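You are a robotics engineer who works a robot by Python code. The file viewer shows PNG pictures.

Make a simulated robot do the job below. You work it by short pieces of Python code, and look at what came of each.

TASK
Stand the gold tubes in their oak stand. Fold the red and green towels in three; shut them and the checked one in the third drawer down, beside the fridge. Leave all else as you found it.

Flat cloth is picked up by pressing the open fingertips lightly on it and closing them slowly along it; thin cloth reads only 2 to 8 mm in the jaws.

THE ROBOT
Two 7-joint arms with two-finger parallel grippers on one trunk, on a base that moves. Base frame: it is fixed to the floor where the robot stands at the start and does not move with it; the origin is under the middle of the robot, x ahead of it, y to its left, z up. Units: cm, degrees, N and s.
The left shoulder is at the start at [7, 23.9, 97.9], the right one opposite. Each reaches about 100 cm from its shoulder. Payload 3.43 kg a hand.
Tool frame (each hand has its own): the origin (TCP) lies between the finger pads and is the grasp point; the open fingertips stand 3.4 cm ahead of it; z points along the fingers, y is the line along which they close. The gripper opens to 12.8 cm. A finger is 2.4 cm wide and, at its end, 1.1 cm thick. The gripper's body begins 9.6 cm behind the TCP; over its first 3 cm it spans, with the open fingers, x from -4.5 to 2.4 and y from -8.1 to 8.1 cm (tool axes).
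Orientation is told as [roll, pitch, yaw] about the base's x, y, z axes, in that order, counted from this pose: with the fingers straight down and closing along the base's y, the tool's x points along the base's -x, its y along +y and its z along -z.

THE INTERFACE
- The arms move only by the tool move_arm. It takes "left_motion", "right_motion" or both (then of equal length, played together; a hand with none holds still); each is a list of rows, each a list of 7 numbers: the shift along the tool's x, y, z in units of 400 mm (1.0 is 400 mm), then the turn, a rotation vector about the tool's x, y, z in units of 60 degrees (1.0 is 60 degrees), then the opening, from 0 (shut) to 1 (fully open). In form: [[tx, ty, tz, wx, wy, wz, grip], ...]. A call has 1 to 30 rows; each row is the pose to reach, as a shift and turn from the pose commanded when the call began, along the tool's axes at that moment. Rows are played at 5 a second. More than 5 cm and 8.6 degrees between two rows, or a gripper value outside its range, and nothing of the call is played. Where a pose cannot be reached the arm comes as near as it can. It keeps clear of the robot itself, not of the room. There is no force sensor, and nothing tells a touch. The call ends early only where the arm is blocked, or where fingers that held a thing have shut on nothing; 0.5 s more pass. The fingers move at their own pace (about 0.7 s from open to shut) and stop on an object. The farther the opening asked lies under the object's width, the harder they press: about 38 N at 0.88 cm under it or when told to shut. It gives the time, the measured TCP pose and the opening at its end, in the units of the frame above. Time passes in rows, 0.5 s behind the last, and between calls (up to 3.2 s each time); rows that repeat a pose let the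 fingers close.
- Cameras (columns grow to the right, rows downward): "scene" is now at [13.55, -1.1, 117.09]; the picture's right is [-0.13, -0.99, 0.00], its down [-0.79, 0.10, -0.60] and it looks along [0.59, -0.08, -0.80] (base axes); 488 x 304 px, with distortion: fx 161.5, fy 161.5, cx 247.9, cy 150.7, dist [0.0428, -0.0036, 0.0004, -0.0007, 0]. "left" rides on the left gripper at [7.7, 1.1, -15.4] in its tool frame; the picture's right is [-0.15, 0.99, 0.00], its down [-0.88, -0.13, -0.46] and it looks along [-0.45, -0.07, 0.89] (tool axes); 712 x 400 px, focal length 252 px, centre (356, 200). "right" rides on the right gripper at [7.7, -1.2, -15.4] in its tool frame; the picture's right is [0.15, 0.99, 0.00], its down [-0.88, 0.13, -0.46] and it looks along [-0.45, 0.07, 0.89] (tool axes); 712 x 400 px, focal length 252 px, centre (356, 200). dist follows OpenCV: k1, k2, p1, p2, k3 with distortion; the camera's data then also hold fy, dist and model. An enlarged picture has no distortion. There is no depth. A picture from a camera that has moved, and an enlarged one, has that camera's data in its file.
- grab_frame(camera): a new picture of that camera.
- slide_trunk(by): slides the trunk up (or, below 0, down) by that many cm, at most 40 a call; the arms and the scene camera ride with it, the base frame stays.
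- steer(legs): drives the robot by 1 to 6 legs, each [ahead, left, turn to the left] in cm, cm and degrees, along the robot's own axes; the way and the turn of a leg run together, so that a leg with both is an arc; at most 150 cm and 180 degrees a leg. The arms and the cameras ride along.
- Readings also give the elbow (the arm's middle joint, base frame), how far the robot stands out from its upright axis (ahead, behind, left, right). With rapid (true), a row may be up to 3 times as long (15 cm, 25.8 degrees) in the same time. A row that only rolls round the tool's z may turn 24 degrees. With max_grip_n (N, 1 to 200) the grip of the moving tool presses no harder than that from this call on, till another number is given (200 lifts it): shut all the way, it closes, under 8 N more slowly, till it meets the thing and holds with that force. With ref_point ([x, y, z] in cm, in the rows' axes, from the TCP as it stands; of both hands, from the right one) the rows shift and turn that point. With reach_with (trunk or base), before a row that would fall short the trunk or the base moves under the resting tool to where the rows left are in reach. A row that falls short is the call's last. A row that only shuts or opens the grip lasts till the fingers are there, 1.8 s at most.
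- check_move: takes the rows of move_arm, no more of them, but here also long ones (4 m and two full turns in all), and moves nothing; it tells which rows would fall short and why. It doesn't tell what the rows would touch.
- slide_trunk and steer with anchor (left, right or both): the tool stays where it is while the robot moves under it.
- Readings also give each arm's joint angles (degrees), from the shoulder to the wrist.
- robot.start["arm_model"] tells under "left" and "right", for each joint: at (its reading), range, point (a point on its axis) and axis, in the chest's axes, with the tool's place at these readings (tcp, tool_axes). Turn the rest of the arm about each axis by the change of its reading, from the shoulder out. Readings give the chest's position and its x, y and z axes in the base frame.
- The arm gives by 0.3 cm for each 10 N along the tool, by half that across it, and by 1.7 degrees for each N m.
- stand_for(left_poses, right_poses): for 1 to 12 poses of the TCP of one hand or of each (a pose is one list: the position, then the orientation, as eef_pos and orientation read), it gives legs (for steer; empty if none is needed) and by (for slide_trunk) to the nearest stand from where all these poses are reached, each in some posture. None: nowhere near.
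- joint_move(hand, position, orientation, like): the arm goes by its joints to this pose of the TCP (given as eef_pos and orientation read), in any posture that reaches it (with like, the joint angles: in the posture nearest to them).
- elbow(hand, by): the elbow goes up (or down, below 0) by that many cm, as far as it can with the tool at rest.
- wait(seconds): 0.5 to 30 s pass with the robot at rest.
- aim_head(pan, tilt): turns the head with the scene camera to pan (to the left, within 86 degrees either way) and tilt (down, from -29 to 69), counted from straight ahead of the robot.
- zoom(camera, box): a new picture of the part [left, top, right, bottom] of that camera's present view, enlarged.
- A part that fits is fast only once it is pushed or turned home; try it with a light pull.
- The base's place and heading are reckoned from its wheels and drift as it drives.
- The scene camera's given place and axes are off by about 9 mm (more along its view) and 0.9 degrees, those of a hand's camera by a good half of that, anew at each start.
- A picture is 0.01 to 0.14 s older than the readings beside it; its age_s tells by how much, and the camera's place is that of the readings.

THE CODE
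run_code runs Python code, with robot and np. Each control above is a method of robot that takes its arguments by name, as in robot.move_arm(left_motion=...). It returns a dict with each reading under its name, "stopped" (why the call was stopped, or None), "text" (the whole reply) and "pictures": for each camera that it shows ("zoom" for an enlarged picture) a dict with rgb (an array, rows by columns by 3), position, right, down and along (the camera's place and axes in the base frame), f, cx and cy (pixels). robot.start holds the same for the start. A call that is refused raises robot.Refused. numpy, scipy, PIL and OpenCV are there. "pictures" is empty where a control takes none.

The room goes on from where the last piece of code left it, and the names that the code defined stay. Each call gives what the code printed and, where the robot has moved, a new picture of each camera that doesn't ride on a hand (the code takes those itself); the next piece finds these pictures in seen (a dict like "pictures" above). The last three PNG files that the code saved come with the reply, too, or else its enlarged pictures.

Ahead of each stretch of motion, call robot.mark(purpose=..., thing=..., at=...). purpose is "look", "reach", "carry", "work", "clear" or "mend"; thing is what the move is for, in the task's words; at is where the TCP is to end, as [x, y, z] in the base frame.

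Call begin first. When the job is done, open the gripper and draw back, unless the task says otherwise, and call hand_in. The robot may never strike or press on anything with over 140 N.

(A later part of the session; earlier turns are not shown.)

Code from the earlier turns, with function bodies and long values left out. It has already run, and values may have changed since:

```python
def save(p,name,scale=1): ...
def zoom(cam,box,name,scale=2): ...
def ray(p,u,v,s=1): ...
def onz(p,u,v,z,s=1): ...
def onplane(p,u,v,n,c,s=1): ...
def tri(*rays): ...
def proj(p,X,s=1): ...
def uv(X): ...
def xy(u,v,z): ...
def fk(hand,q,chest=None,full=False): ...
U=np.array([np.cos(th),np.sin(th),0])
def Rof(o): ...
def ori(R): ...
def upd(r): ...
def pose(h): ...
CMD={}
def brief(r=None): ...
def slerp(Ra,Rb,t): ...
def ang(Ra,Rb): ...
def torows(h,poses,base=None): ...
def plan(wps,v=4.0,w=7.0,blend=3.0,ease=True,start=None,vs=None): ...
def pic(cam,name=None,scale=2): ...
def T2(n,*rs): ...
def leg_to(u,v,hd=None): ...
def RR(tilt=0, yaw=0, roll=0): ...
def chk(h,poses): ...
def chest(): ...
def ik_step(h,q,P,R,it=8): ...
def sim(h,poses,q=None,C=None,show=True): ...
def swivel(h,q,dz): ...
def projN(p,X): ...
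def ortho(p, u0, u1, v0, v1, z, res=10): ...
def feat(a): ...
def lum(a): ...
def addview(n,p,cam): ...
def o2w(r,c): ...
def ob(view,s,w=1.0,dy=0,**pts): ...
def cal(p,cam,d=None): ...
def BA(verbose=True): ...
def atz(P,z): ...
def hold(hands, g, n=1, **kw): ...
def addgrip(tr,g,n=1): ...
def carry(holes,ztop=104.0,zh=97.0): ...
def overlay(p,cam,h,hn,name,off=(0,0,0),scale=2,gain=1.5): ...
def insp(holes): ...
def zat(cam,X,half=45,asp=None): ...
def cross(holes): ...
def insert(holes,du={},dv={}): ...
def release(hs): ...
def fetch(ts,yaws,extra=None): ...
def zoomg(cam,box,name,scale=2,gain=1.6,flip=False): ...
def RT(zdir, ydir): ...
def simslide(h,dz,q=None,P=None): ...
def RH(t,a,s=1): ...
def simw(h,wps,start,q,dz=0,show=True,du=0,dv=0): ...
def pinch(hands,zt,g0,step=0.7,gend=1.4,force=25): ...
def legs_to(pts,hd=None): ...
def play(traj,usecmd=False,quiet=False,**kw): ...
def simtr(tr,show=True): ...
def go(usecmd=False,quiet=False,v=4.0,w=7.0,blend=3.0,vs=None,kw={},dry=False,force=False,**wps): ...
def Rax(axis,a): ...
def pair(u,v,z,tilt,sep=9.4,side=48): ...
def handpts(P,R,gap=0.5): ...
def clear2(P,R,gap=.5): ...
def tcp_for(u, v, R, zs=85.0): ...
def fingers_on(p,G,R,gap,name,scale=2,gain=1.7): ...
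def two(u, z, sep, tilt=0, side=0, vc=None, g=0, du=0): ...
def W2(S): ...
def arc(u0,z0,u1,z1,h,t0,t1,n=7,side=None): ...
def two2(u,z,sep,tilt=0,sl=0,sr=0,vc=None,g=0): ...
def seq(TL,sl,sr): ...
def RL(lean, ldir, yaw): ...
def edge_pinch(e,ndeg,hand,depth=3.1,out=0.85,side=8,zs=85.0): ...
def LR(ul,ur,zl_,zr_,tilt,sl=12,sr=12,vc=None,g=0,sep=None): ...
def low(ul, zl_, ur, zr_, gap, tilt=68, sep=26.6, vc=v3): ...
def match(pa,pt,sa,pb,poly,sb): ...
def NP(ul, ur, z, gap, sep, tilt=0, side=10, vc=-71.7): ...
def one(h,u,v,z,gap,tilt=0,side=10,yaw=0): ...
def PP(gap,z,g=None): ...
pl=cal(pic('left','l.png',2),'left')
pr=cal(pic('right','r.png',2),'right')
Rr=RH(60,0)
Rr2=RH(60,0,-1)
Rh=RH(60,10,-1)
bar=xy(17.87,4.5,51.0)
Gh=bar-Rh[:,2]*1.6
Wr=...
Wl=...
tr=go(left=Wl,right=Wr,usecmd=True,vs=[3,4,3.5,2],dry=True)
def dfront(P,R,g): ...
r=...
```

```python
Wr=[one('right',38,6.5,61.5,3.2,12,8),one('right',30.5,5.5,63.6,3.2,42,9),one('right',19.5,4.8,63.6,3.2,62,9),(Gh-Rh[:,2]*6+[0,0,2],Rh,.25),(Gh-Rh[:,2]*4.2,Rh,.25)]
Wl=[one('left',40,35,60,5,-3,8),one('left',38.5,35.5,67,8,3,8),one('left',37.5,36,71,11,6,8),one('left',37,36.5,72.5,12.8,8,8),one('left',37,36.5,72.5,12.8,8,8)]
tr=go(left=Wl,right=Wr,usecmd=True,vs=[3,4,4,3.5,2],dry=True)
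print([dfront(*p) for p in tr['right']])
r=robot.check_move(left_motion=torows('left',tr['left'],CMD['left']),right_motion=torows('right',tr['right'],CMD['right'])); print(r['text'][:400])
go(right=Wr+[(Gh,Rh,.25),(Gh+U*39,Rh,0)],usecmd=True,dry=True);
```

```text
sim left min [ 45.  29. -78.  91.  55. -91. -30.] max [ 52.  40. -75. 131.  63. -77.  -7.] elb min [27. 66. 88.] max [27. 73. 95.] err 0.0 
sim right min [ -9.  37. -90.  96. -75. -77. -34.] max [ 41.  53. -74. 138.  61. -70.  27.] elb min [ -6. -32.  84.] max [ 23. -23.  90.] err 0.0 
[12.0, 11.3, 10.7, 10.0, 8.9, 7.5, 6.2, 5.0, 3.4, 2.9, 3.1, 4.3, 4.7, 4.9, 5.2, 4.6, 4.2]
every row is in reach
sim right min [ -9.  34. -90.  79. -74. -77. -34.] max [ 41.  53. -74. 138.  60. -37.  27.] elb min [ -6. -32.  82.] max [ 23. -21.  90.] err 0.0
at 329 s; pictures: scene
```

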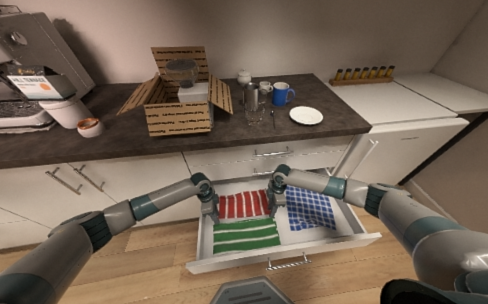

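```python
Wr[1]=one('right',30.5,5.5,64.1,3.2,43,9); Wr[2]=one('right',19,4.8,64.4,3.2,62,9)
go(left=Wl,right=Wr,usecmd=True,vs=[3,4,4,3.5,2])
pr=cal(pic('right','r.png',2),'right'); ps=cal(pic('scene','s.png',3),'scene')
zs=zoomg('scene',[180,165,390,285],'zs.png',3,1.3)
```

```text
t 332.8 stopped None base [-5.67, 25.17, -5.9] out [53.0, 30.0, 57.0, 60.0] chest z 115.22
  left uv [36.56 36.99 75.73] ori [8.2, -7.9, -96.9] gap 12.79 q [52.6, 40.0, -75.2, 130.8, 54.3, -91.1, -6.6] elb [27.11 73.28 94.7 ]
  right uv [13.    3.41 53.76] ori [-60.5, -5.1, 92.8] gap 3.26 q [-7.0, 47.1, -89.8, 109.1, -74.4, -70.3, 27.4] elb [ -5.16 -28.88  84.  ]
at 333 s; pictures: scene, r.png, s.png, zs.png
```

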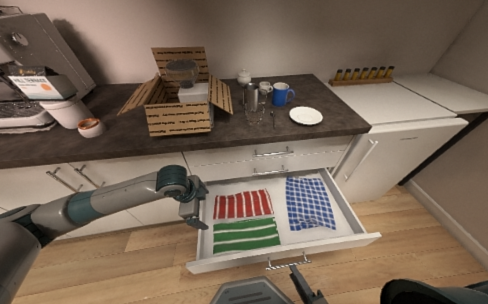

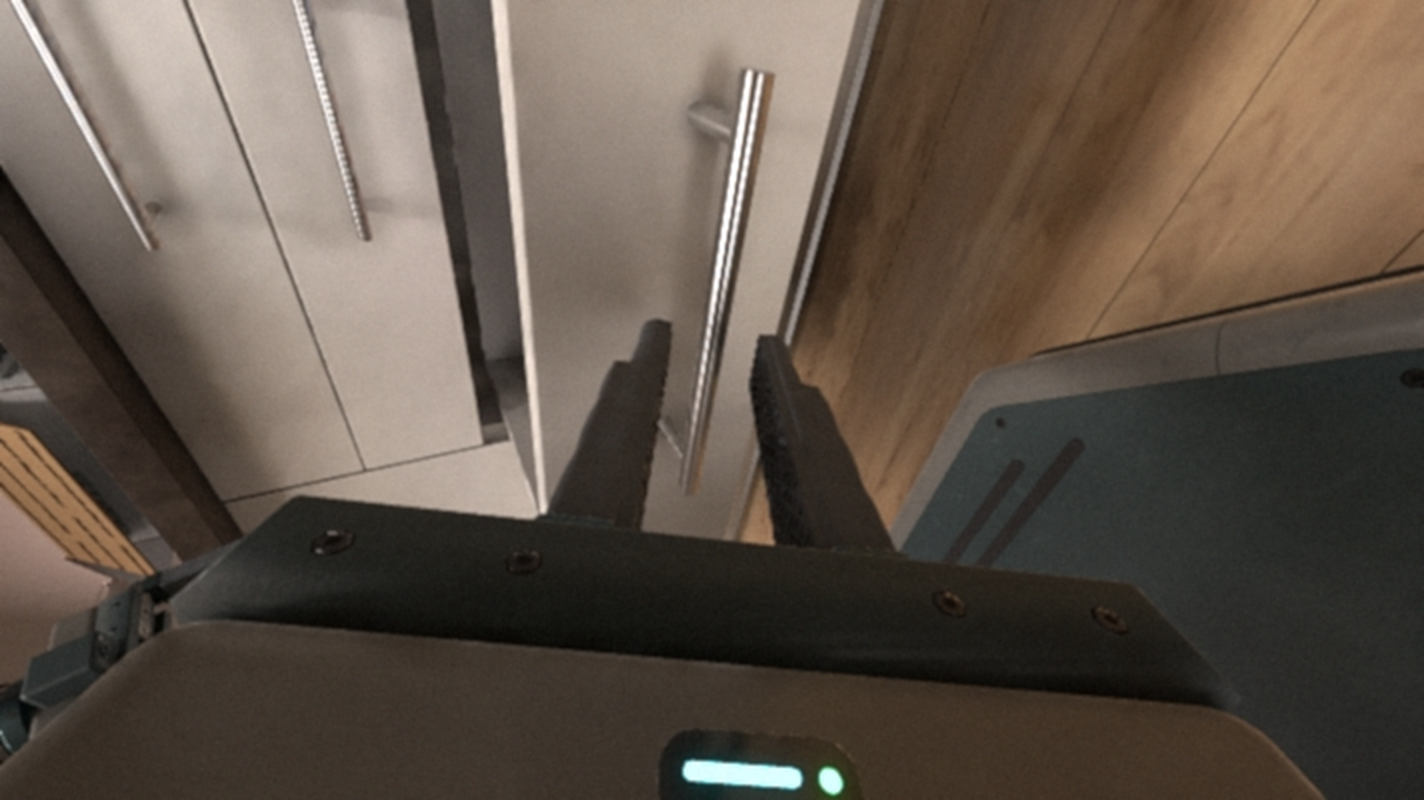

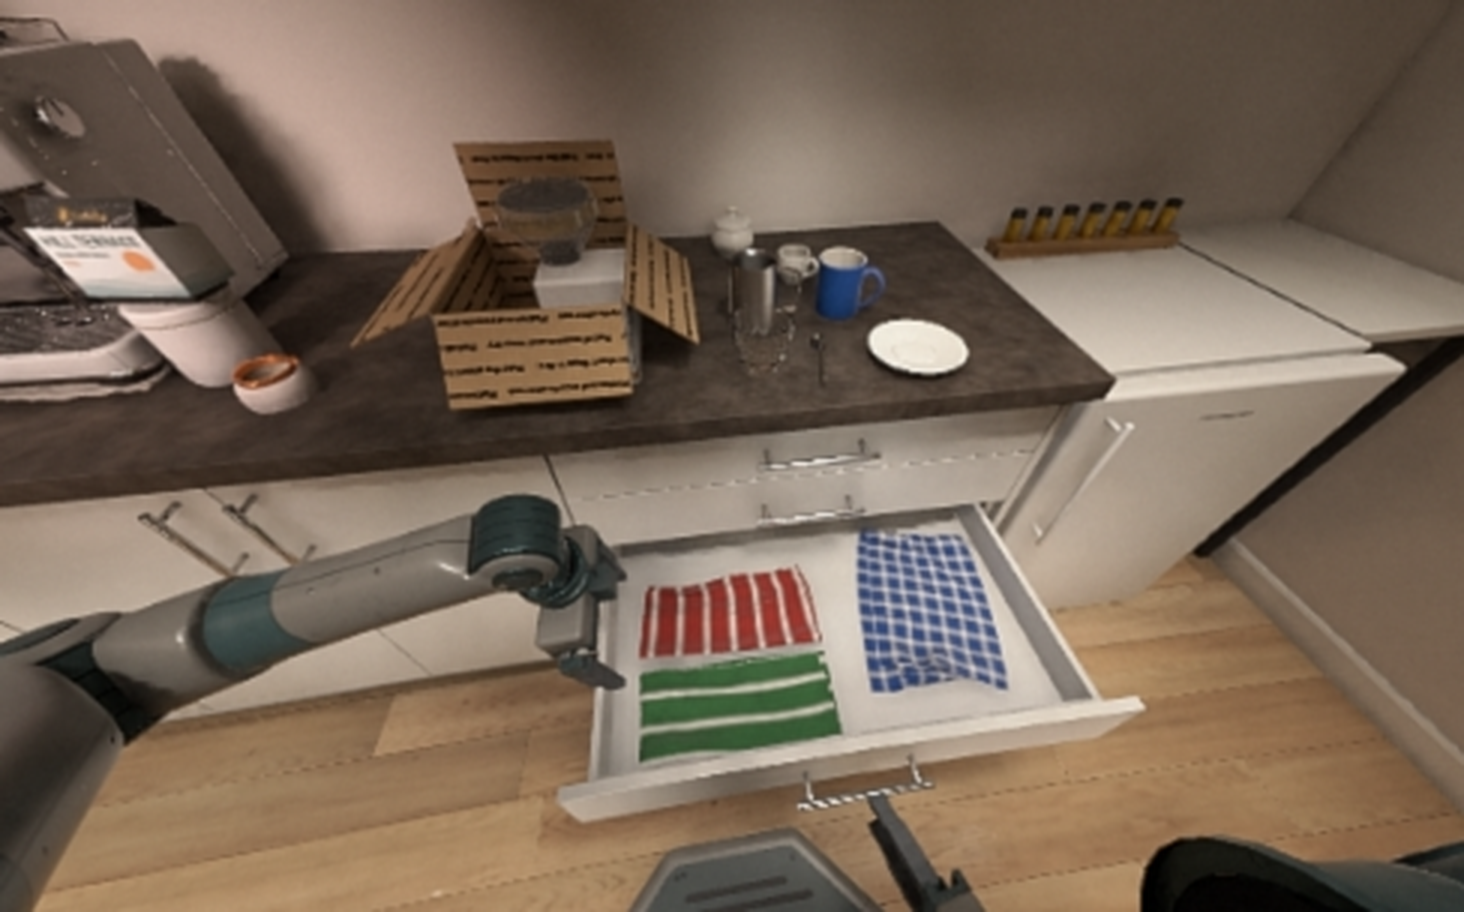

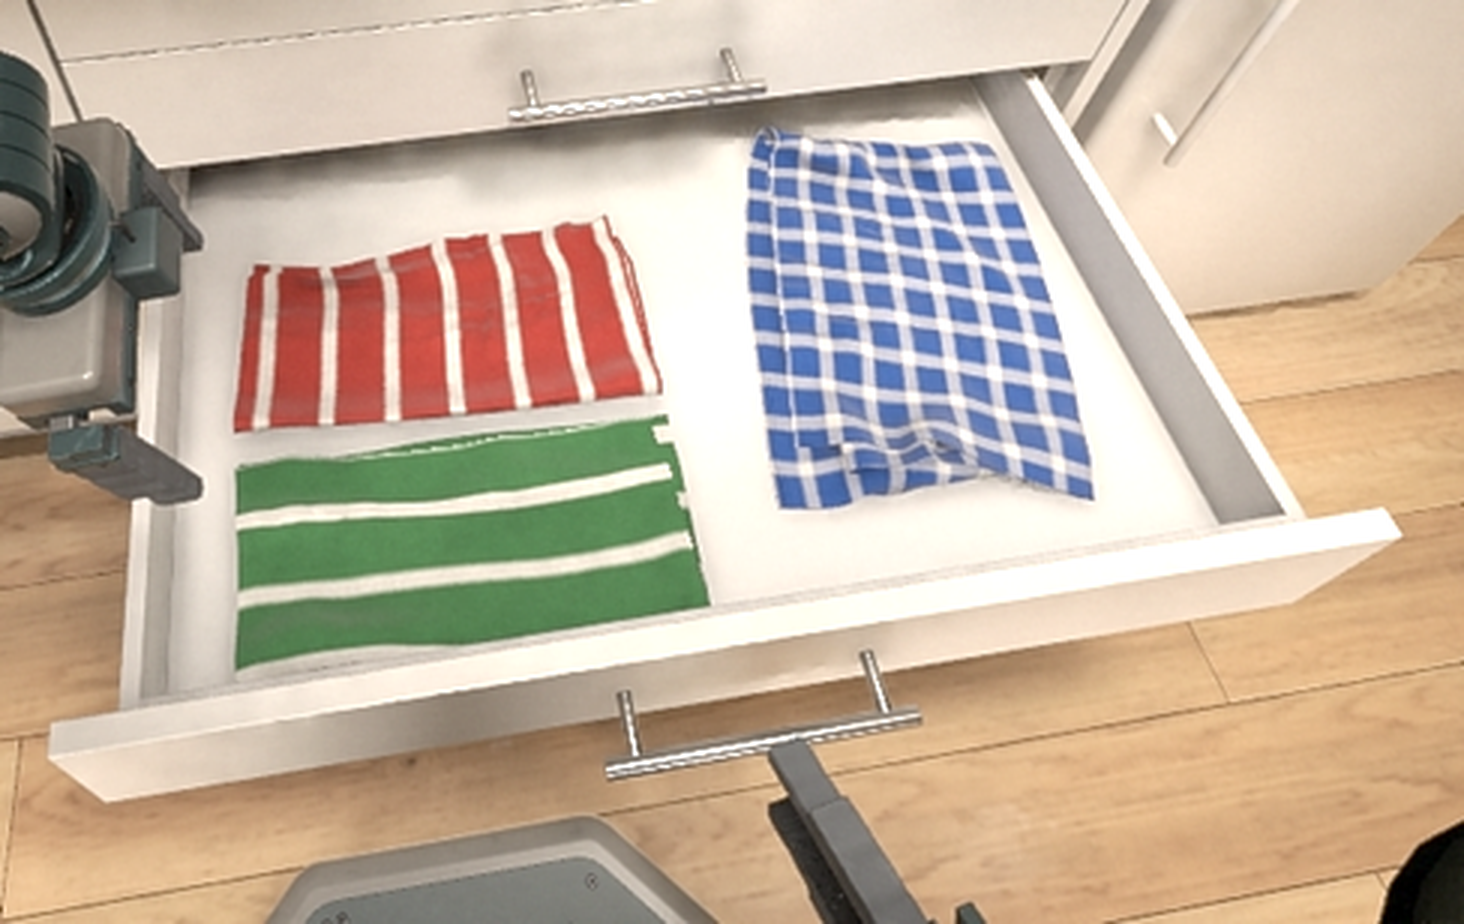

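```python
a=T2('h3 left',ray(pr,688,492,2),ray(zs,607,770,3)); b=T2('h3 right',ray(pr,758,70,2),ray(zs,921,715,3)); c=T2('h2 left',ray(pr,366,240,2),ray(zs,510,114,3))
print(a,b,c)
```

```text
h3 left uv [17.71 14.34 50.95] [0.22, 0.22]
h3 right uv [17.85 -5.67 50.83] [0.17, 0.17]
h2 left uv [56.6  14.28 65.39] [0.21, 0.21]
[19.09 12.44 50.95] [17.17 -7.47 50.83] [57.77  8.39 65.39]
at 333 s; pictures: none, as the robot has not moved
```

```python
bar=xy(17.8,4.4,50.92); Gh=bar-Rh[:,2]*1.7
tr=go(right=[(Gh,Rh,.25)],usecmd=True,v=1.6,dry=True); play(addgrip(tr,0.0,2),usecmd=True,max_grip_n=25)
robot.mark(purpose='work',thing='shut the third drawer',at=[float(x) for x in Gh+U*39.1])
go(right=[(Gh+U*3,Rh,0),(Gh+U*35.5,Rh,0),(Gh+U*39.1,Rh,0)],usecmd=True,vs=[1.5,2.6,0.9],blend=1.5)
print(uv(Gh+U*39.1))
pr=cal(pic('right','r.png',2),'right')
zs=zoomg('scene',[170,130,370,250],'zs.png',3,1.3)
```

```text
sim right min [ -6.  45. -90. 106. -73. -70.  27.] max [ -4.  47. -88. 109. -71. -67.  28.] elb min [ -5. -29.  83.] max [ -3. -28.  84.] err 0.0 
t 335.2 stopped None base [-5.66, 25.17, -5.9] out [53.0, 30.0, 57.0, 59.0] chest z 115.13
  left uv [36.57 37.   75.72] ori [8.2, -7.9, -96.9] gap 12.79 q [52.6, 40.0, -75.2, 130.8, 54.4, -91.2, -6.5] elb [27.11 73.28 94.7 ]
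  right uv [16.42  4.03 51.7 ] ori [-60.4, -5.1, 92.8] gap 1.18 q [-3.4, 45.2, -89.2, 105.8, -71.1, -67.6, 28.0] elb [ -3.16 -27.77  82.7 ]
t 339.7 stopped None base [-5.68, 25.17, -5.9] out [67.0, 30.0, 57.0, 54.0] chest z 115.17
  left uv [36.53 36.98 75.75] ori [8.2, -7.9, -96.9] gap 12.79 q [52.6, 40.1, -75.2, 131.0, 54.4, -91.2, -6.4] elb [27.11 73.28 94.7 ]
  right uv [55.22  3.9  51.7 ] ori [-60.2, -5.2, 92.9] gap 1.18 q [29.3, 34.6, -79.8, 79.9, -39.7, -36.9, 20.0] elb [ 17.3  -21.44  83.1 ]
[55.45  4.1  51.76]
at 340 s; pictures: scene, r.png, zs.png
```

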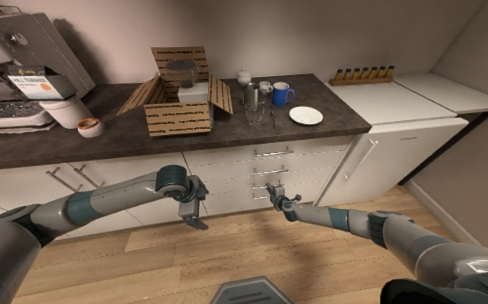

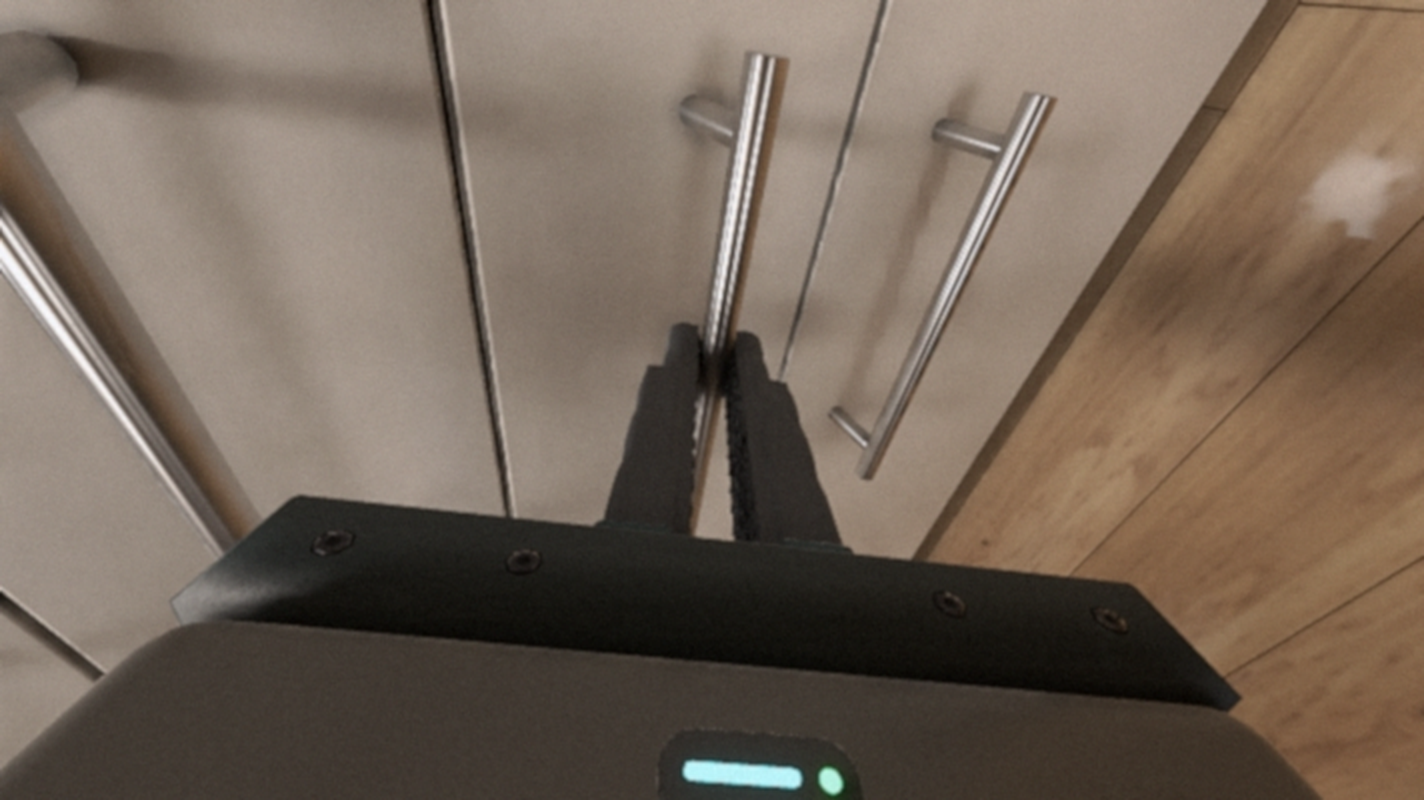

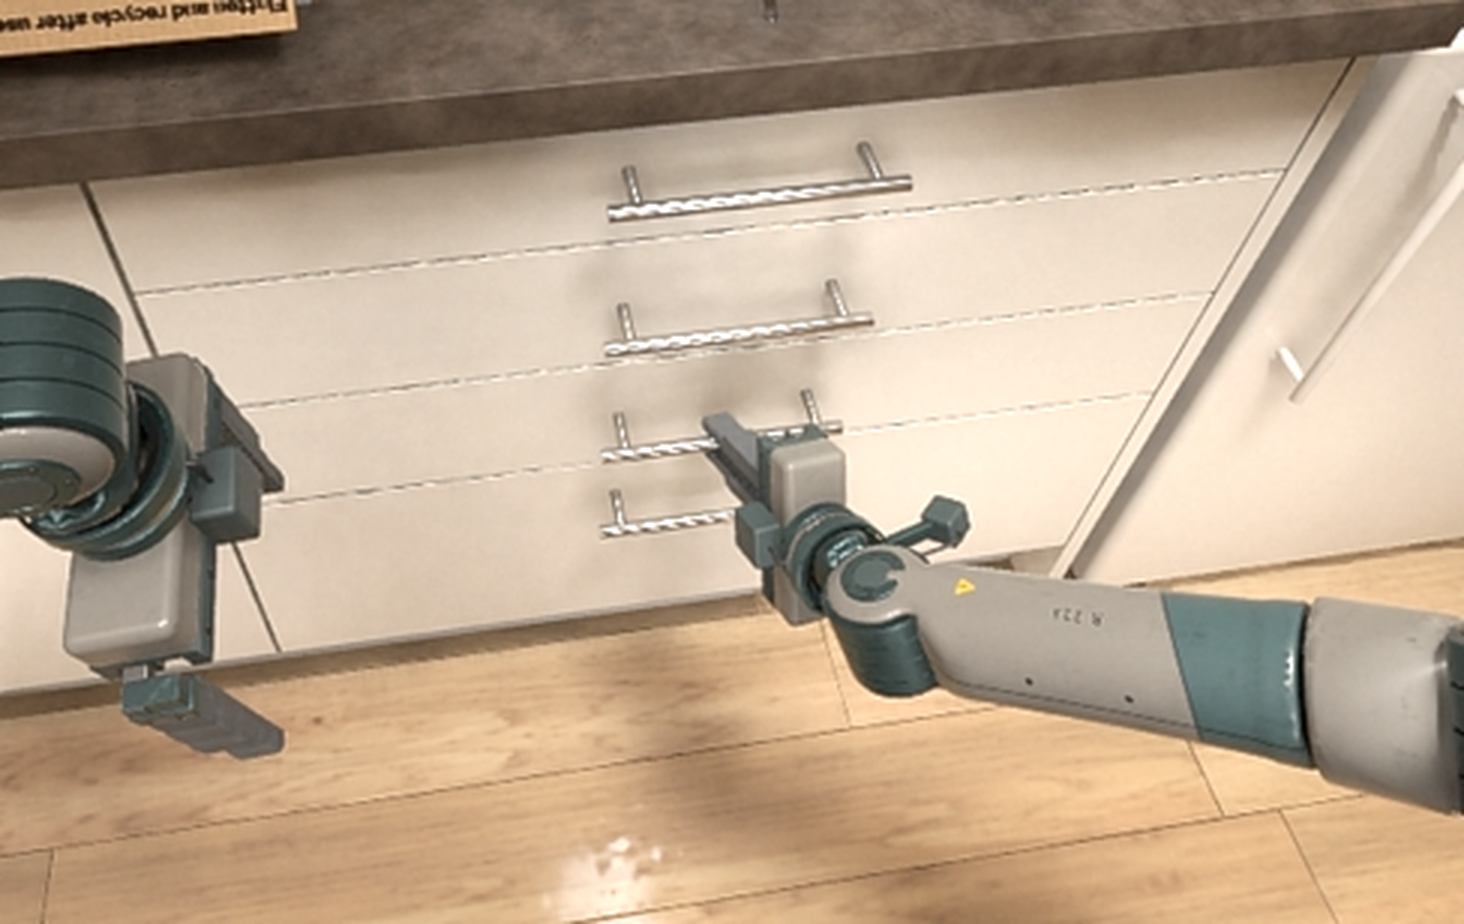

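```python
Ge=Gh+U*38.95; Rf=RH(45,10,-1); F=xy(36,1,62)
robot.mark(purpose='clear',thing='handle of the third drawer',at=[float(x) for x in F])
tr=plan({'right':[(Ge-Rh[:,2]*5,Rh,.27),(F,Rf,1.0)]},vs=[2,3.5],blend=1.5,start={'right':(Ge,Rh,.25)})
tr['right']=[(Ge,Rh,.25)]*2+tr['right']
print(simtr(tr)); play(tr,usecmd=True)
ps=cal(pic('scene','s.png',3),'scene')
zs=zoomg('scene',[170,130,370,250],'zs.png',3,1.3)
zt_=zoomg('scene',[318,55,408,100],'zt.png',3,1.7)
```

```text
sim right min [ 27.  34. -86.  79. -40. -59.   4.] max [ 29.  56. -80. 124. -17. -37.  20.] elb min [ 11. -33.  83.] max [ 17. -21.  91.] err 0.0 
True
t 342.5 stopped None base [-5.66, 25.17, -5.9] out [53.0, 30.0, 57.0, 64.0] chest z 115.2
  left uv [36.57 36.99 75.72] ori [8.2, -7.9, -96.9] gap 12.79 q [52.6, 40.0, -75.2, 130.9, 54.3, -91.2, -6.4] elb [27.11 73.28 94.7 ]
  right uv [36.04  0.96 61.87] ori [-45.3, -7.1, 91.0] gap 12.77 q [26.9, 55.6, -86.8, 124.3, -17.5, -59.1, 4.7] elb [ 11.08 -33.24  91.3 ]
at 343 s; pictures: scene, s.png, zs.png, zt.png
```

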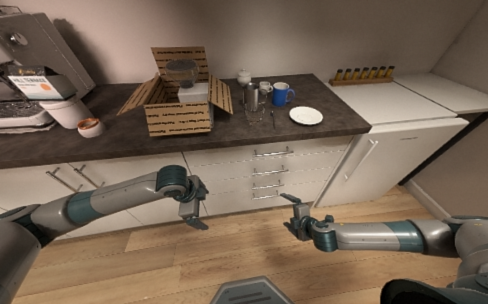

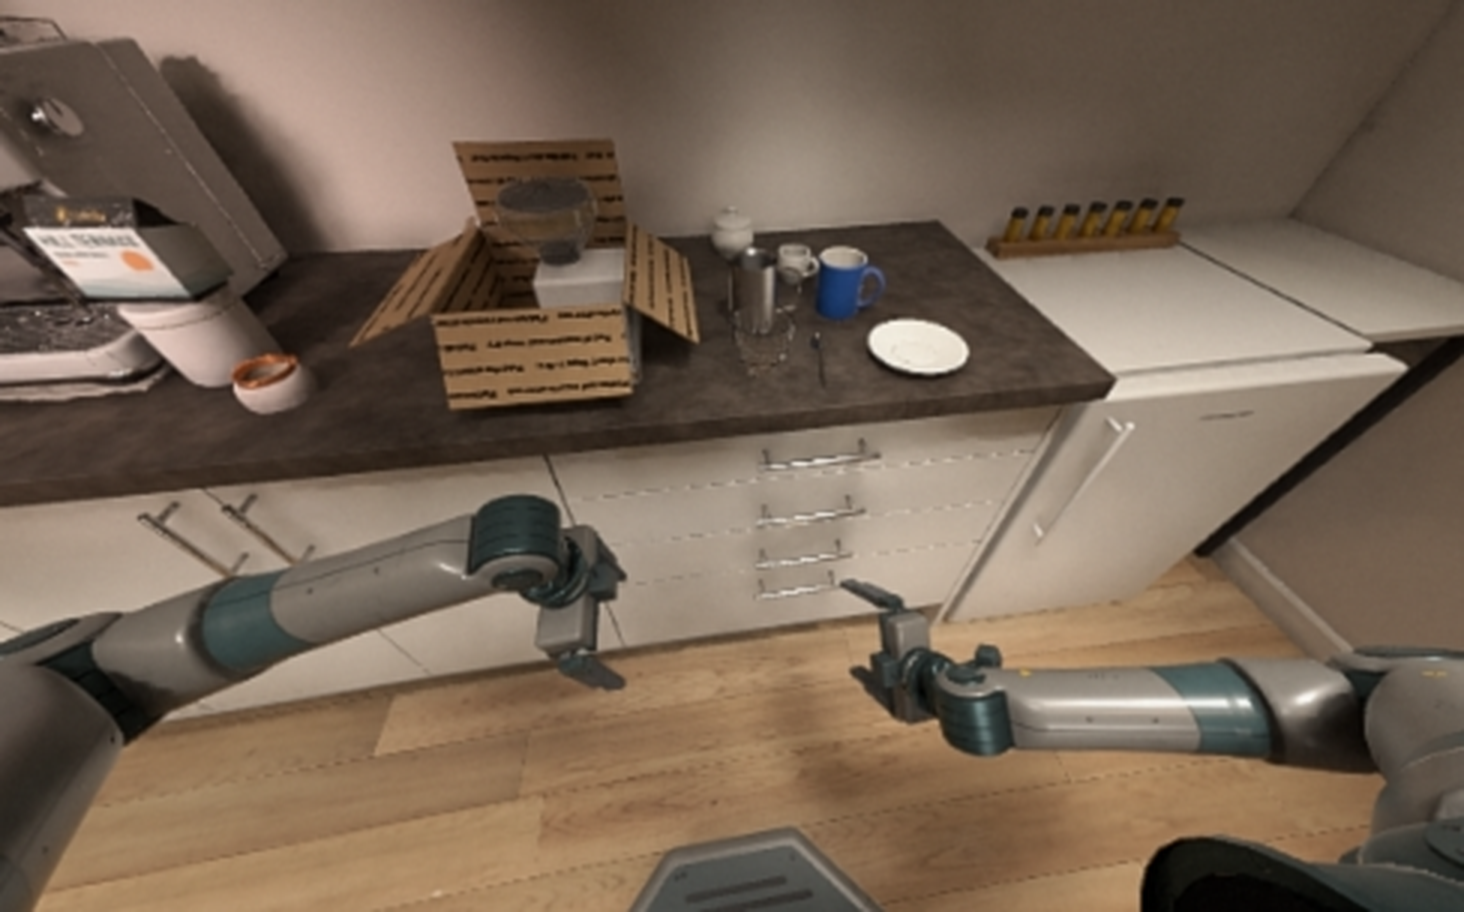

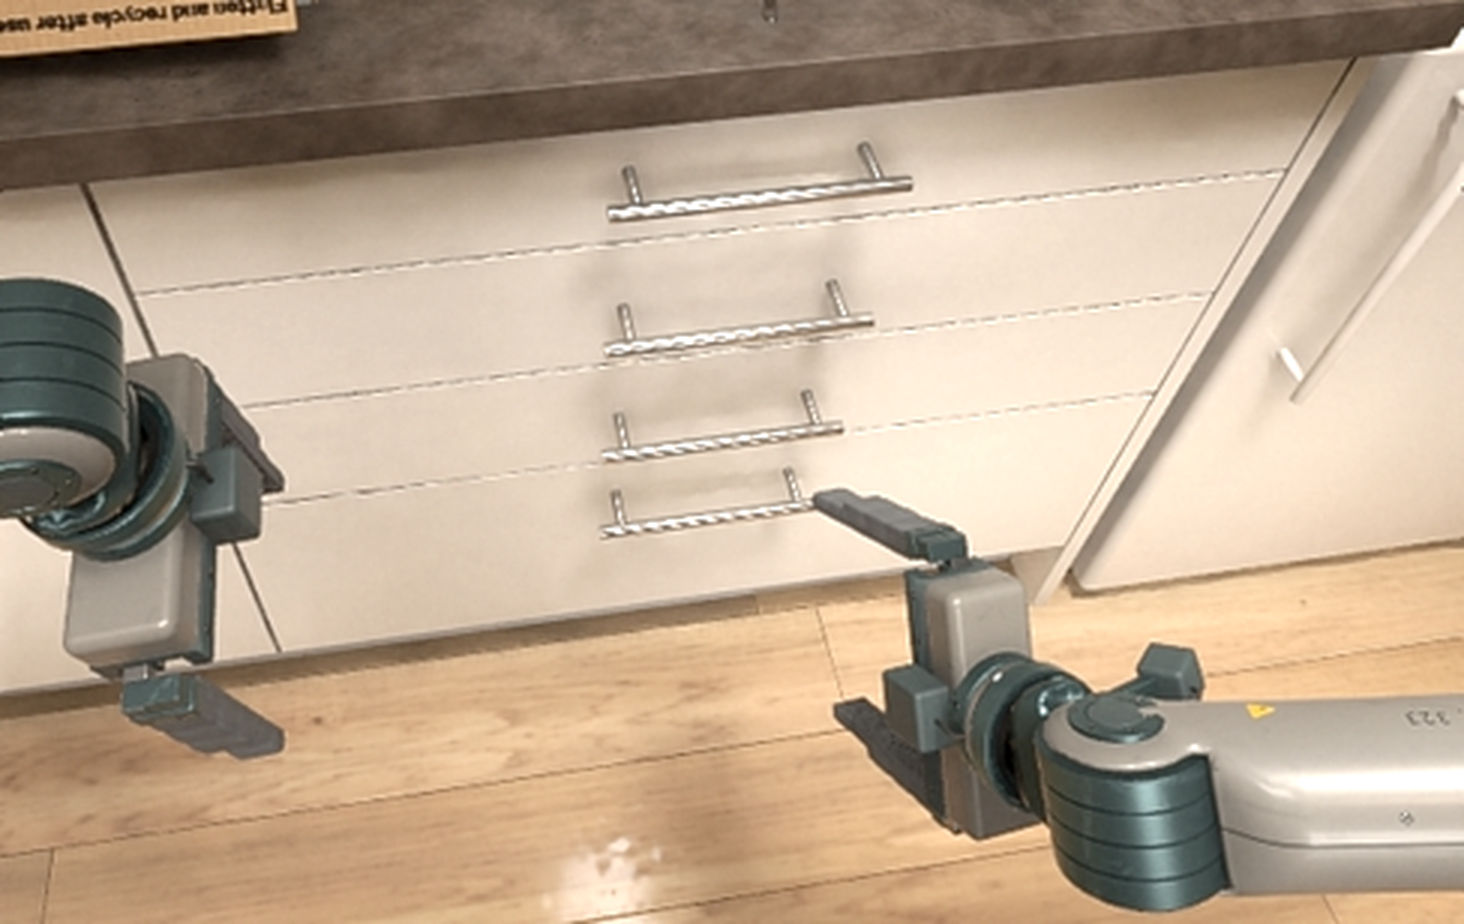

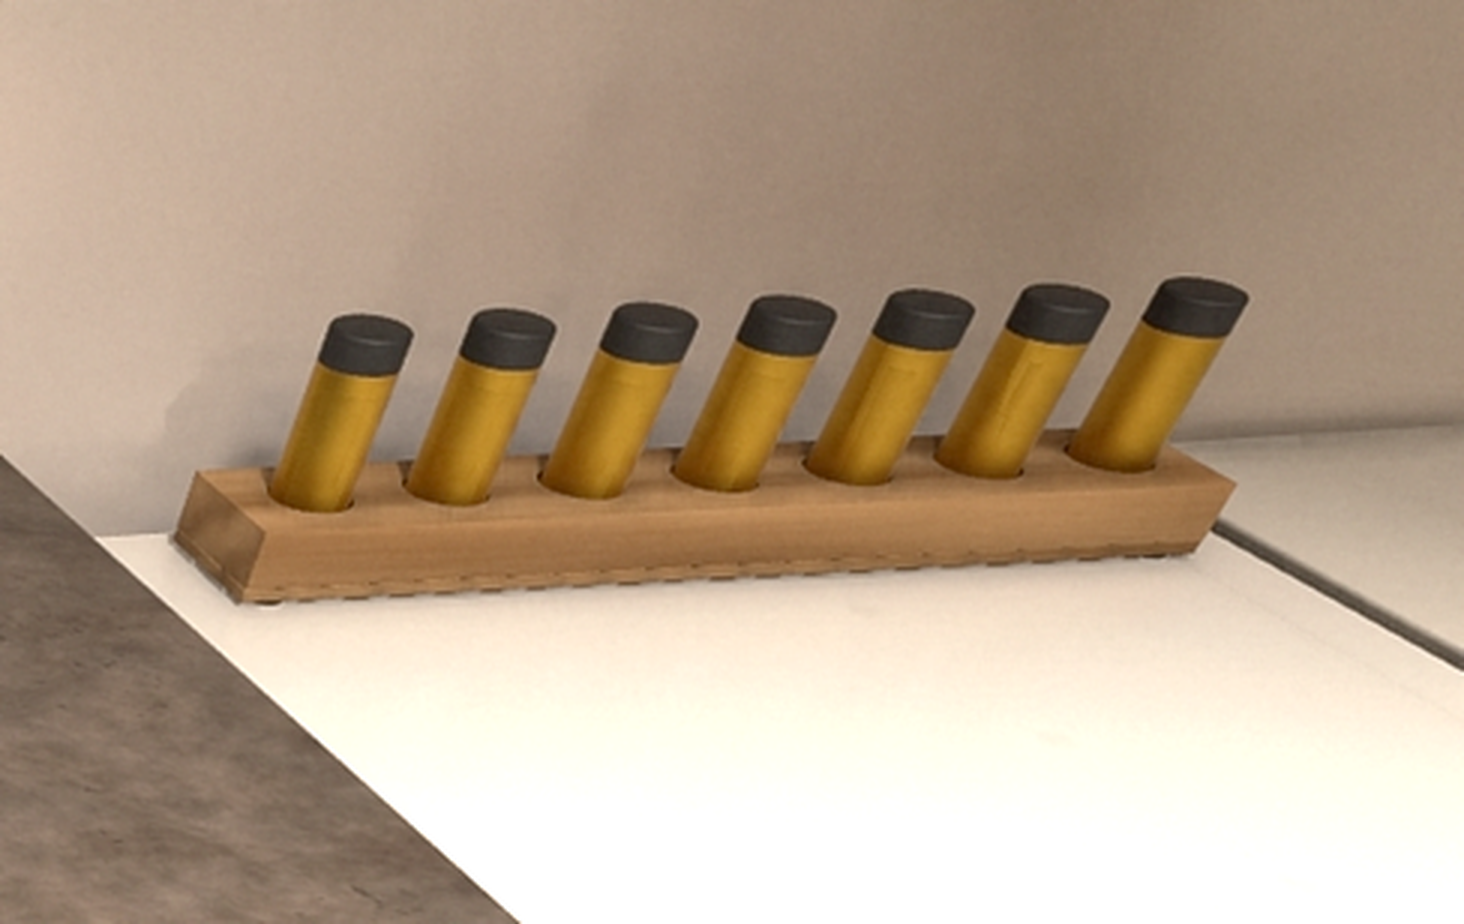

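```python
from PIL import Image
for c in ["scene","left","right"]:
    r = robot.grab_frame(camera=c)
    im = Image.fromarray(np.asarray(r["pictures"][c]["rgb"]).astype(np.uint8))
    if c=="scene":
        im = im.resize((im.width*2, im.height*2), Image.LANCZOS)
    im.save(f"final_{c}.png")
print(r["text"][:1500])
```

```text
taken
at 343 s; pictures: final_scene.png, final_left.png, final_right.png
```

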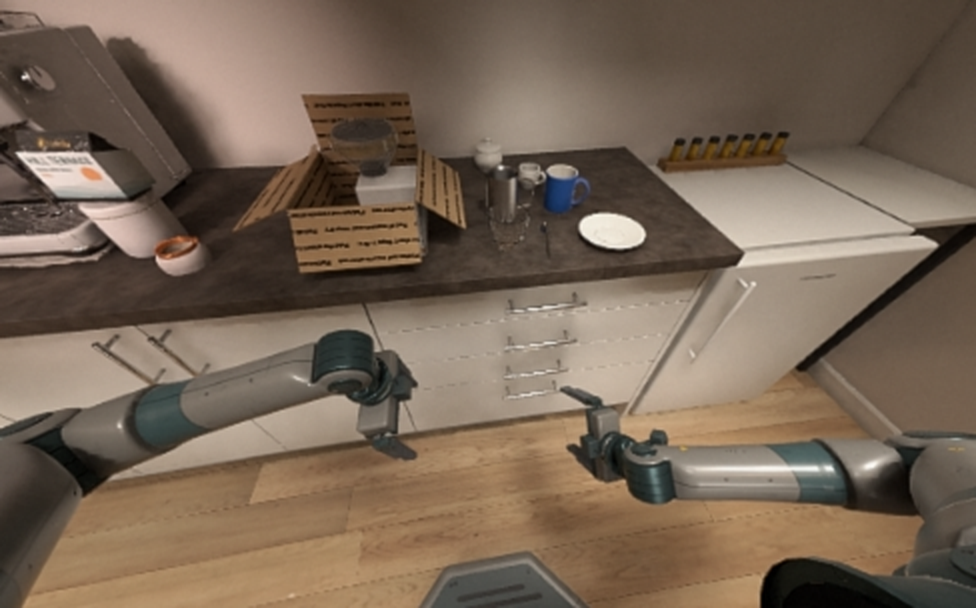

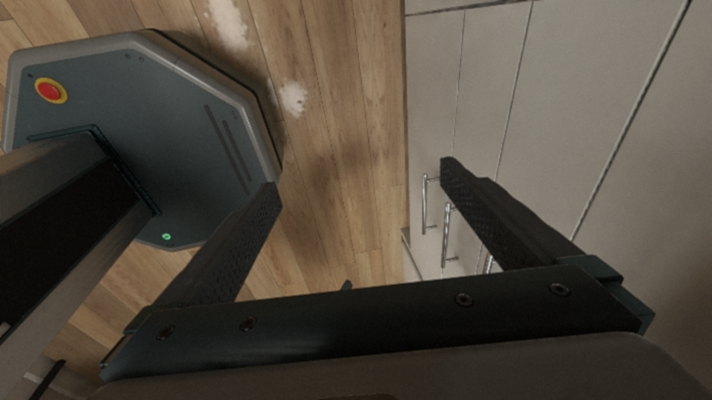

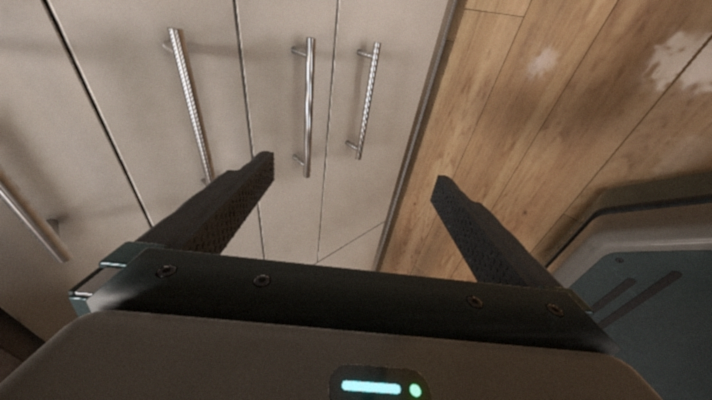

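```python
r = robot.zoom(camera="right", box=[500,10,712,130])
z = r["pictures"]["zoom"]
Image.fromarray(np.asarray(z["rgb"]).astype(np.uint8)).save("patch_zoom.png")
R = robot.grab_frame(camera="right")["pictures"]["right"]
def floor_pt(P,u,v):
    d = np.array(P["along"])+np.array(P["right"])*(u-P["cx"])/P["f"]+np.array(P["down"])*(v-P["cy"])/P["f"]
    o = np.array(P["position"]); return o-d*o[2]/d[2]
pts=[floor_pt(R,541,62),floor_pt(R,680,60)]
print(pts)
from PIL import ImageDraw
tiles=[]
for c,P in robot.start["pictures"].items():
    im=Image.fromarray(np.asarray(P["rgb"]).astype(np.uint8))
    s=2 if c=="scene" else 1
    im=im.resize((im.width*s,im.height*s),Image.LANCZOS)
    for p in pts:
        q=p-np.array(P["position"]); zz=q@np.array(P["along"])
        u=P["cx"]+P["f"]*(q@np.array(P["right"]))/zz; v=P["cy"]+P["f"]*(q@np.array(P["down"]))/zz
        print(c,round(zz,1),round(u),round(v))
        if zz>0: ImageDraw.Draw(im).ellipse([u*s-25,v*s-25,u*s+25,v*s+25],outline=(255,0,0))
    tiles.append(im)
W=max(t.width for t in tiles); H=sum(t.height for t in tiles)
M=Image.new("RGB",(W,H)); y=0
for t in tiles: M.paste(t,(0,y)); y+=t.height
M.save("start_all.png")
import glob,os
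print(sorted(glob.glob("*.png"),key=os.path.getmtime)[:60])
```

```text
[array([ 42.49, -10.41,   0.  ]), array([ 22.66, -12.68,   0.  ])]
scene 111.7 256 218
scene 100.1 264 250
right 72.8 410 99
right 63.7 420 14
left 72.1 244 77
left 63.4 208 -8
['o.png', 'z2.png', 'z3.png', 'z1.png', 'st.png', 'g0.png', 'g1.png', 'g2.png', 'f.png', 'fl.png', 'fr.png', 'zr2.png', 'zs2.png', 'l.png', 'zl.png', 'zr.png', 'zl2.png', 'r.png', 's.png', 'zs.png', 'zt.png', 'final_scene.png', 'final_left.png', 'final_right.png', 'patch_zoom.png', 'start_all.png']
at 343 s; pictures: patch_zoom.png, start_all.png
```

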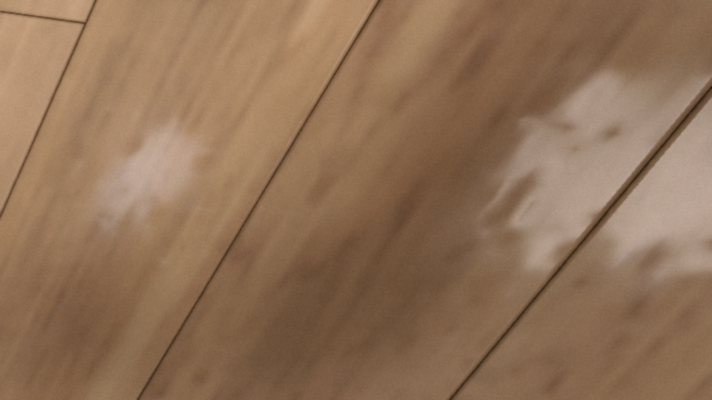

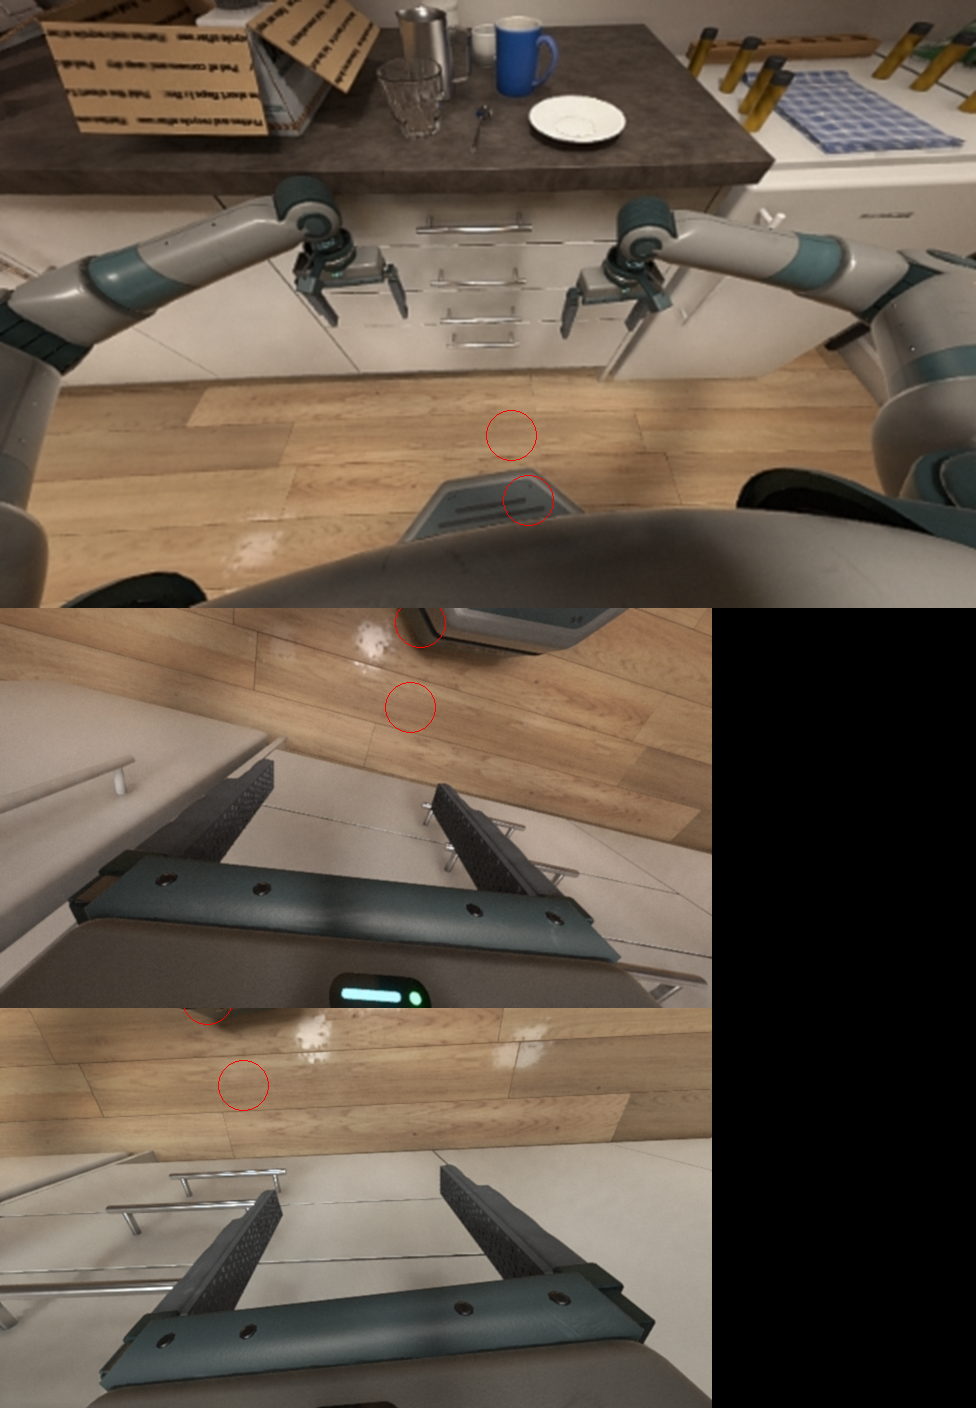

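Request:
hand_in()

```text
Handed in.
```

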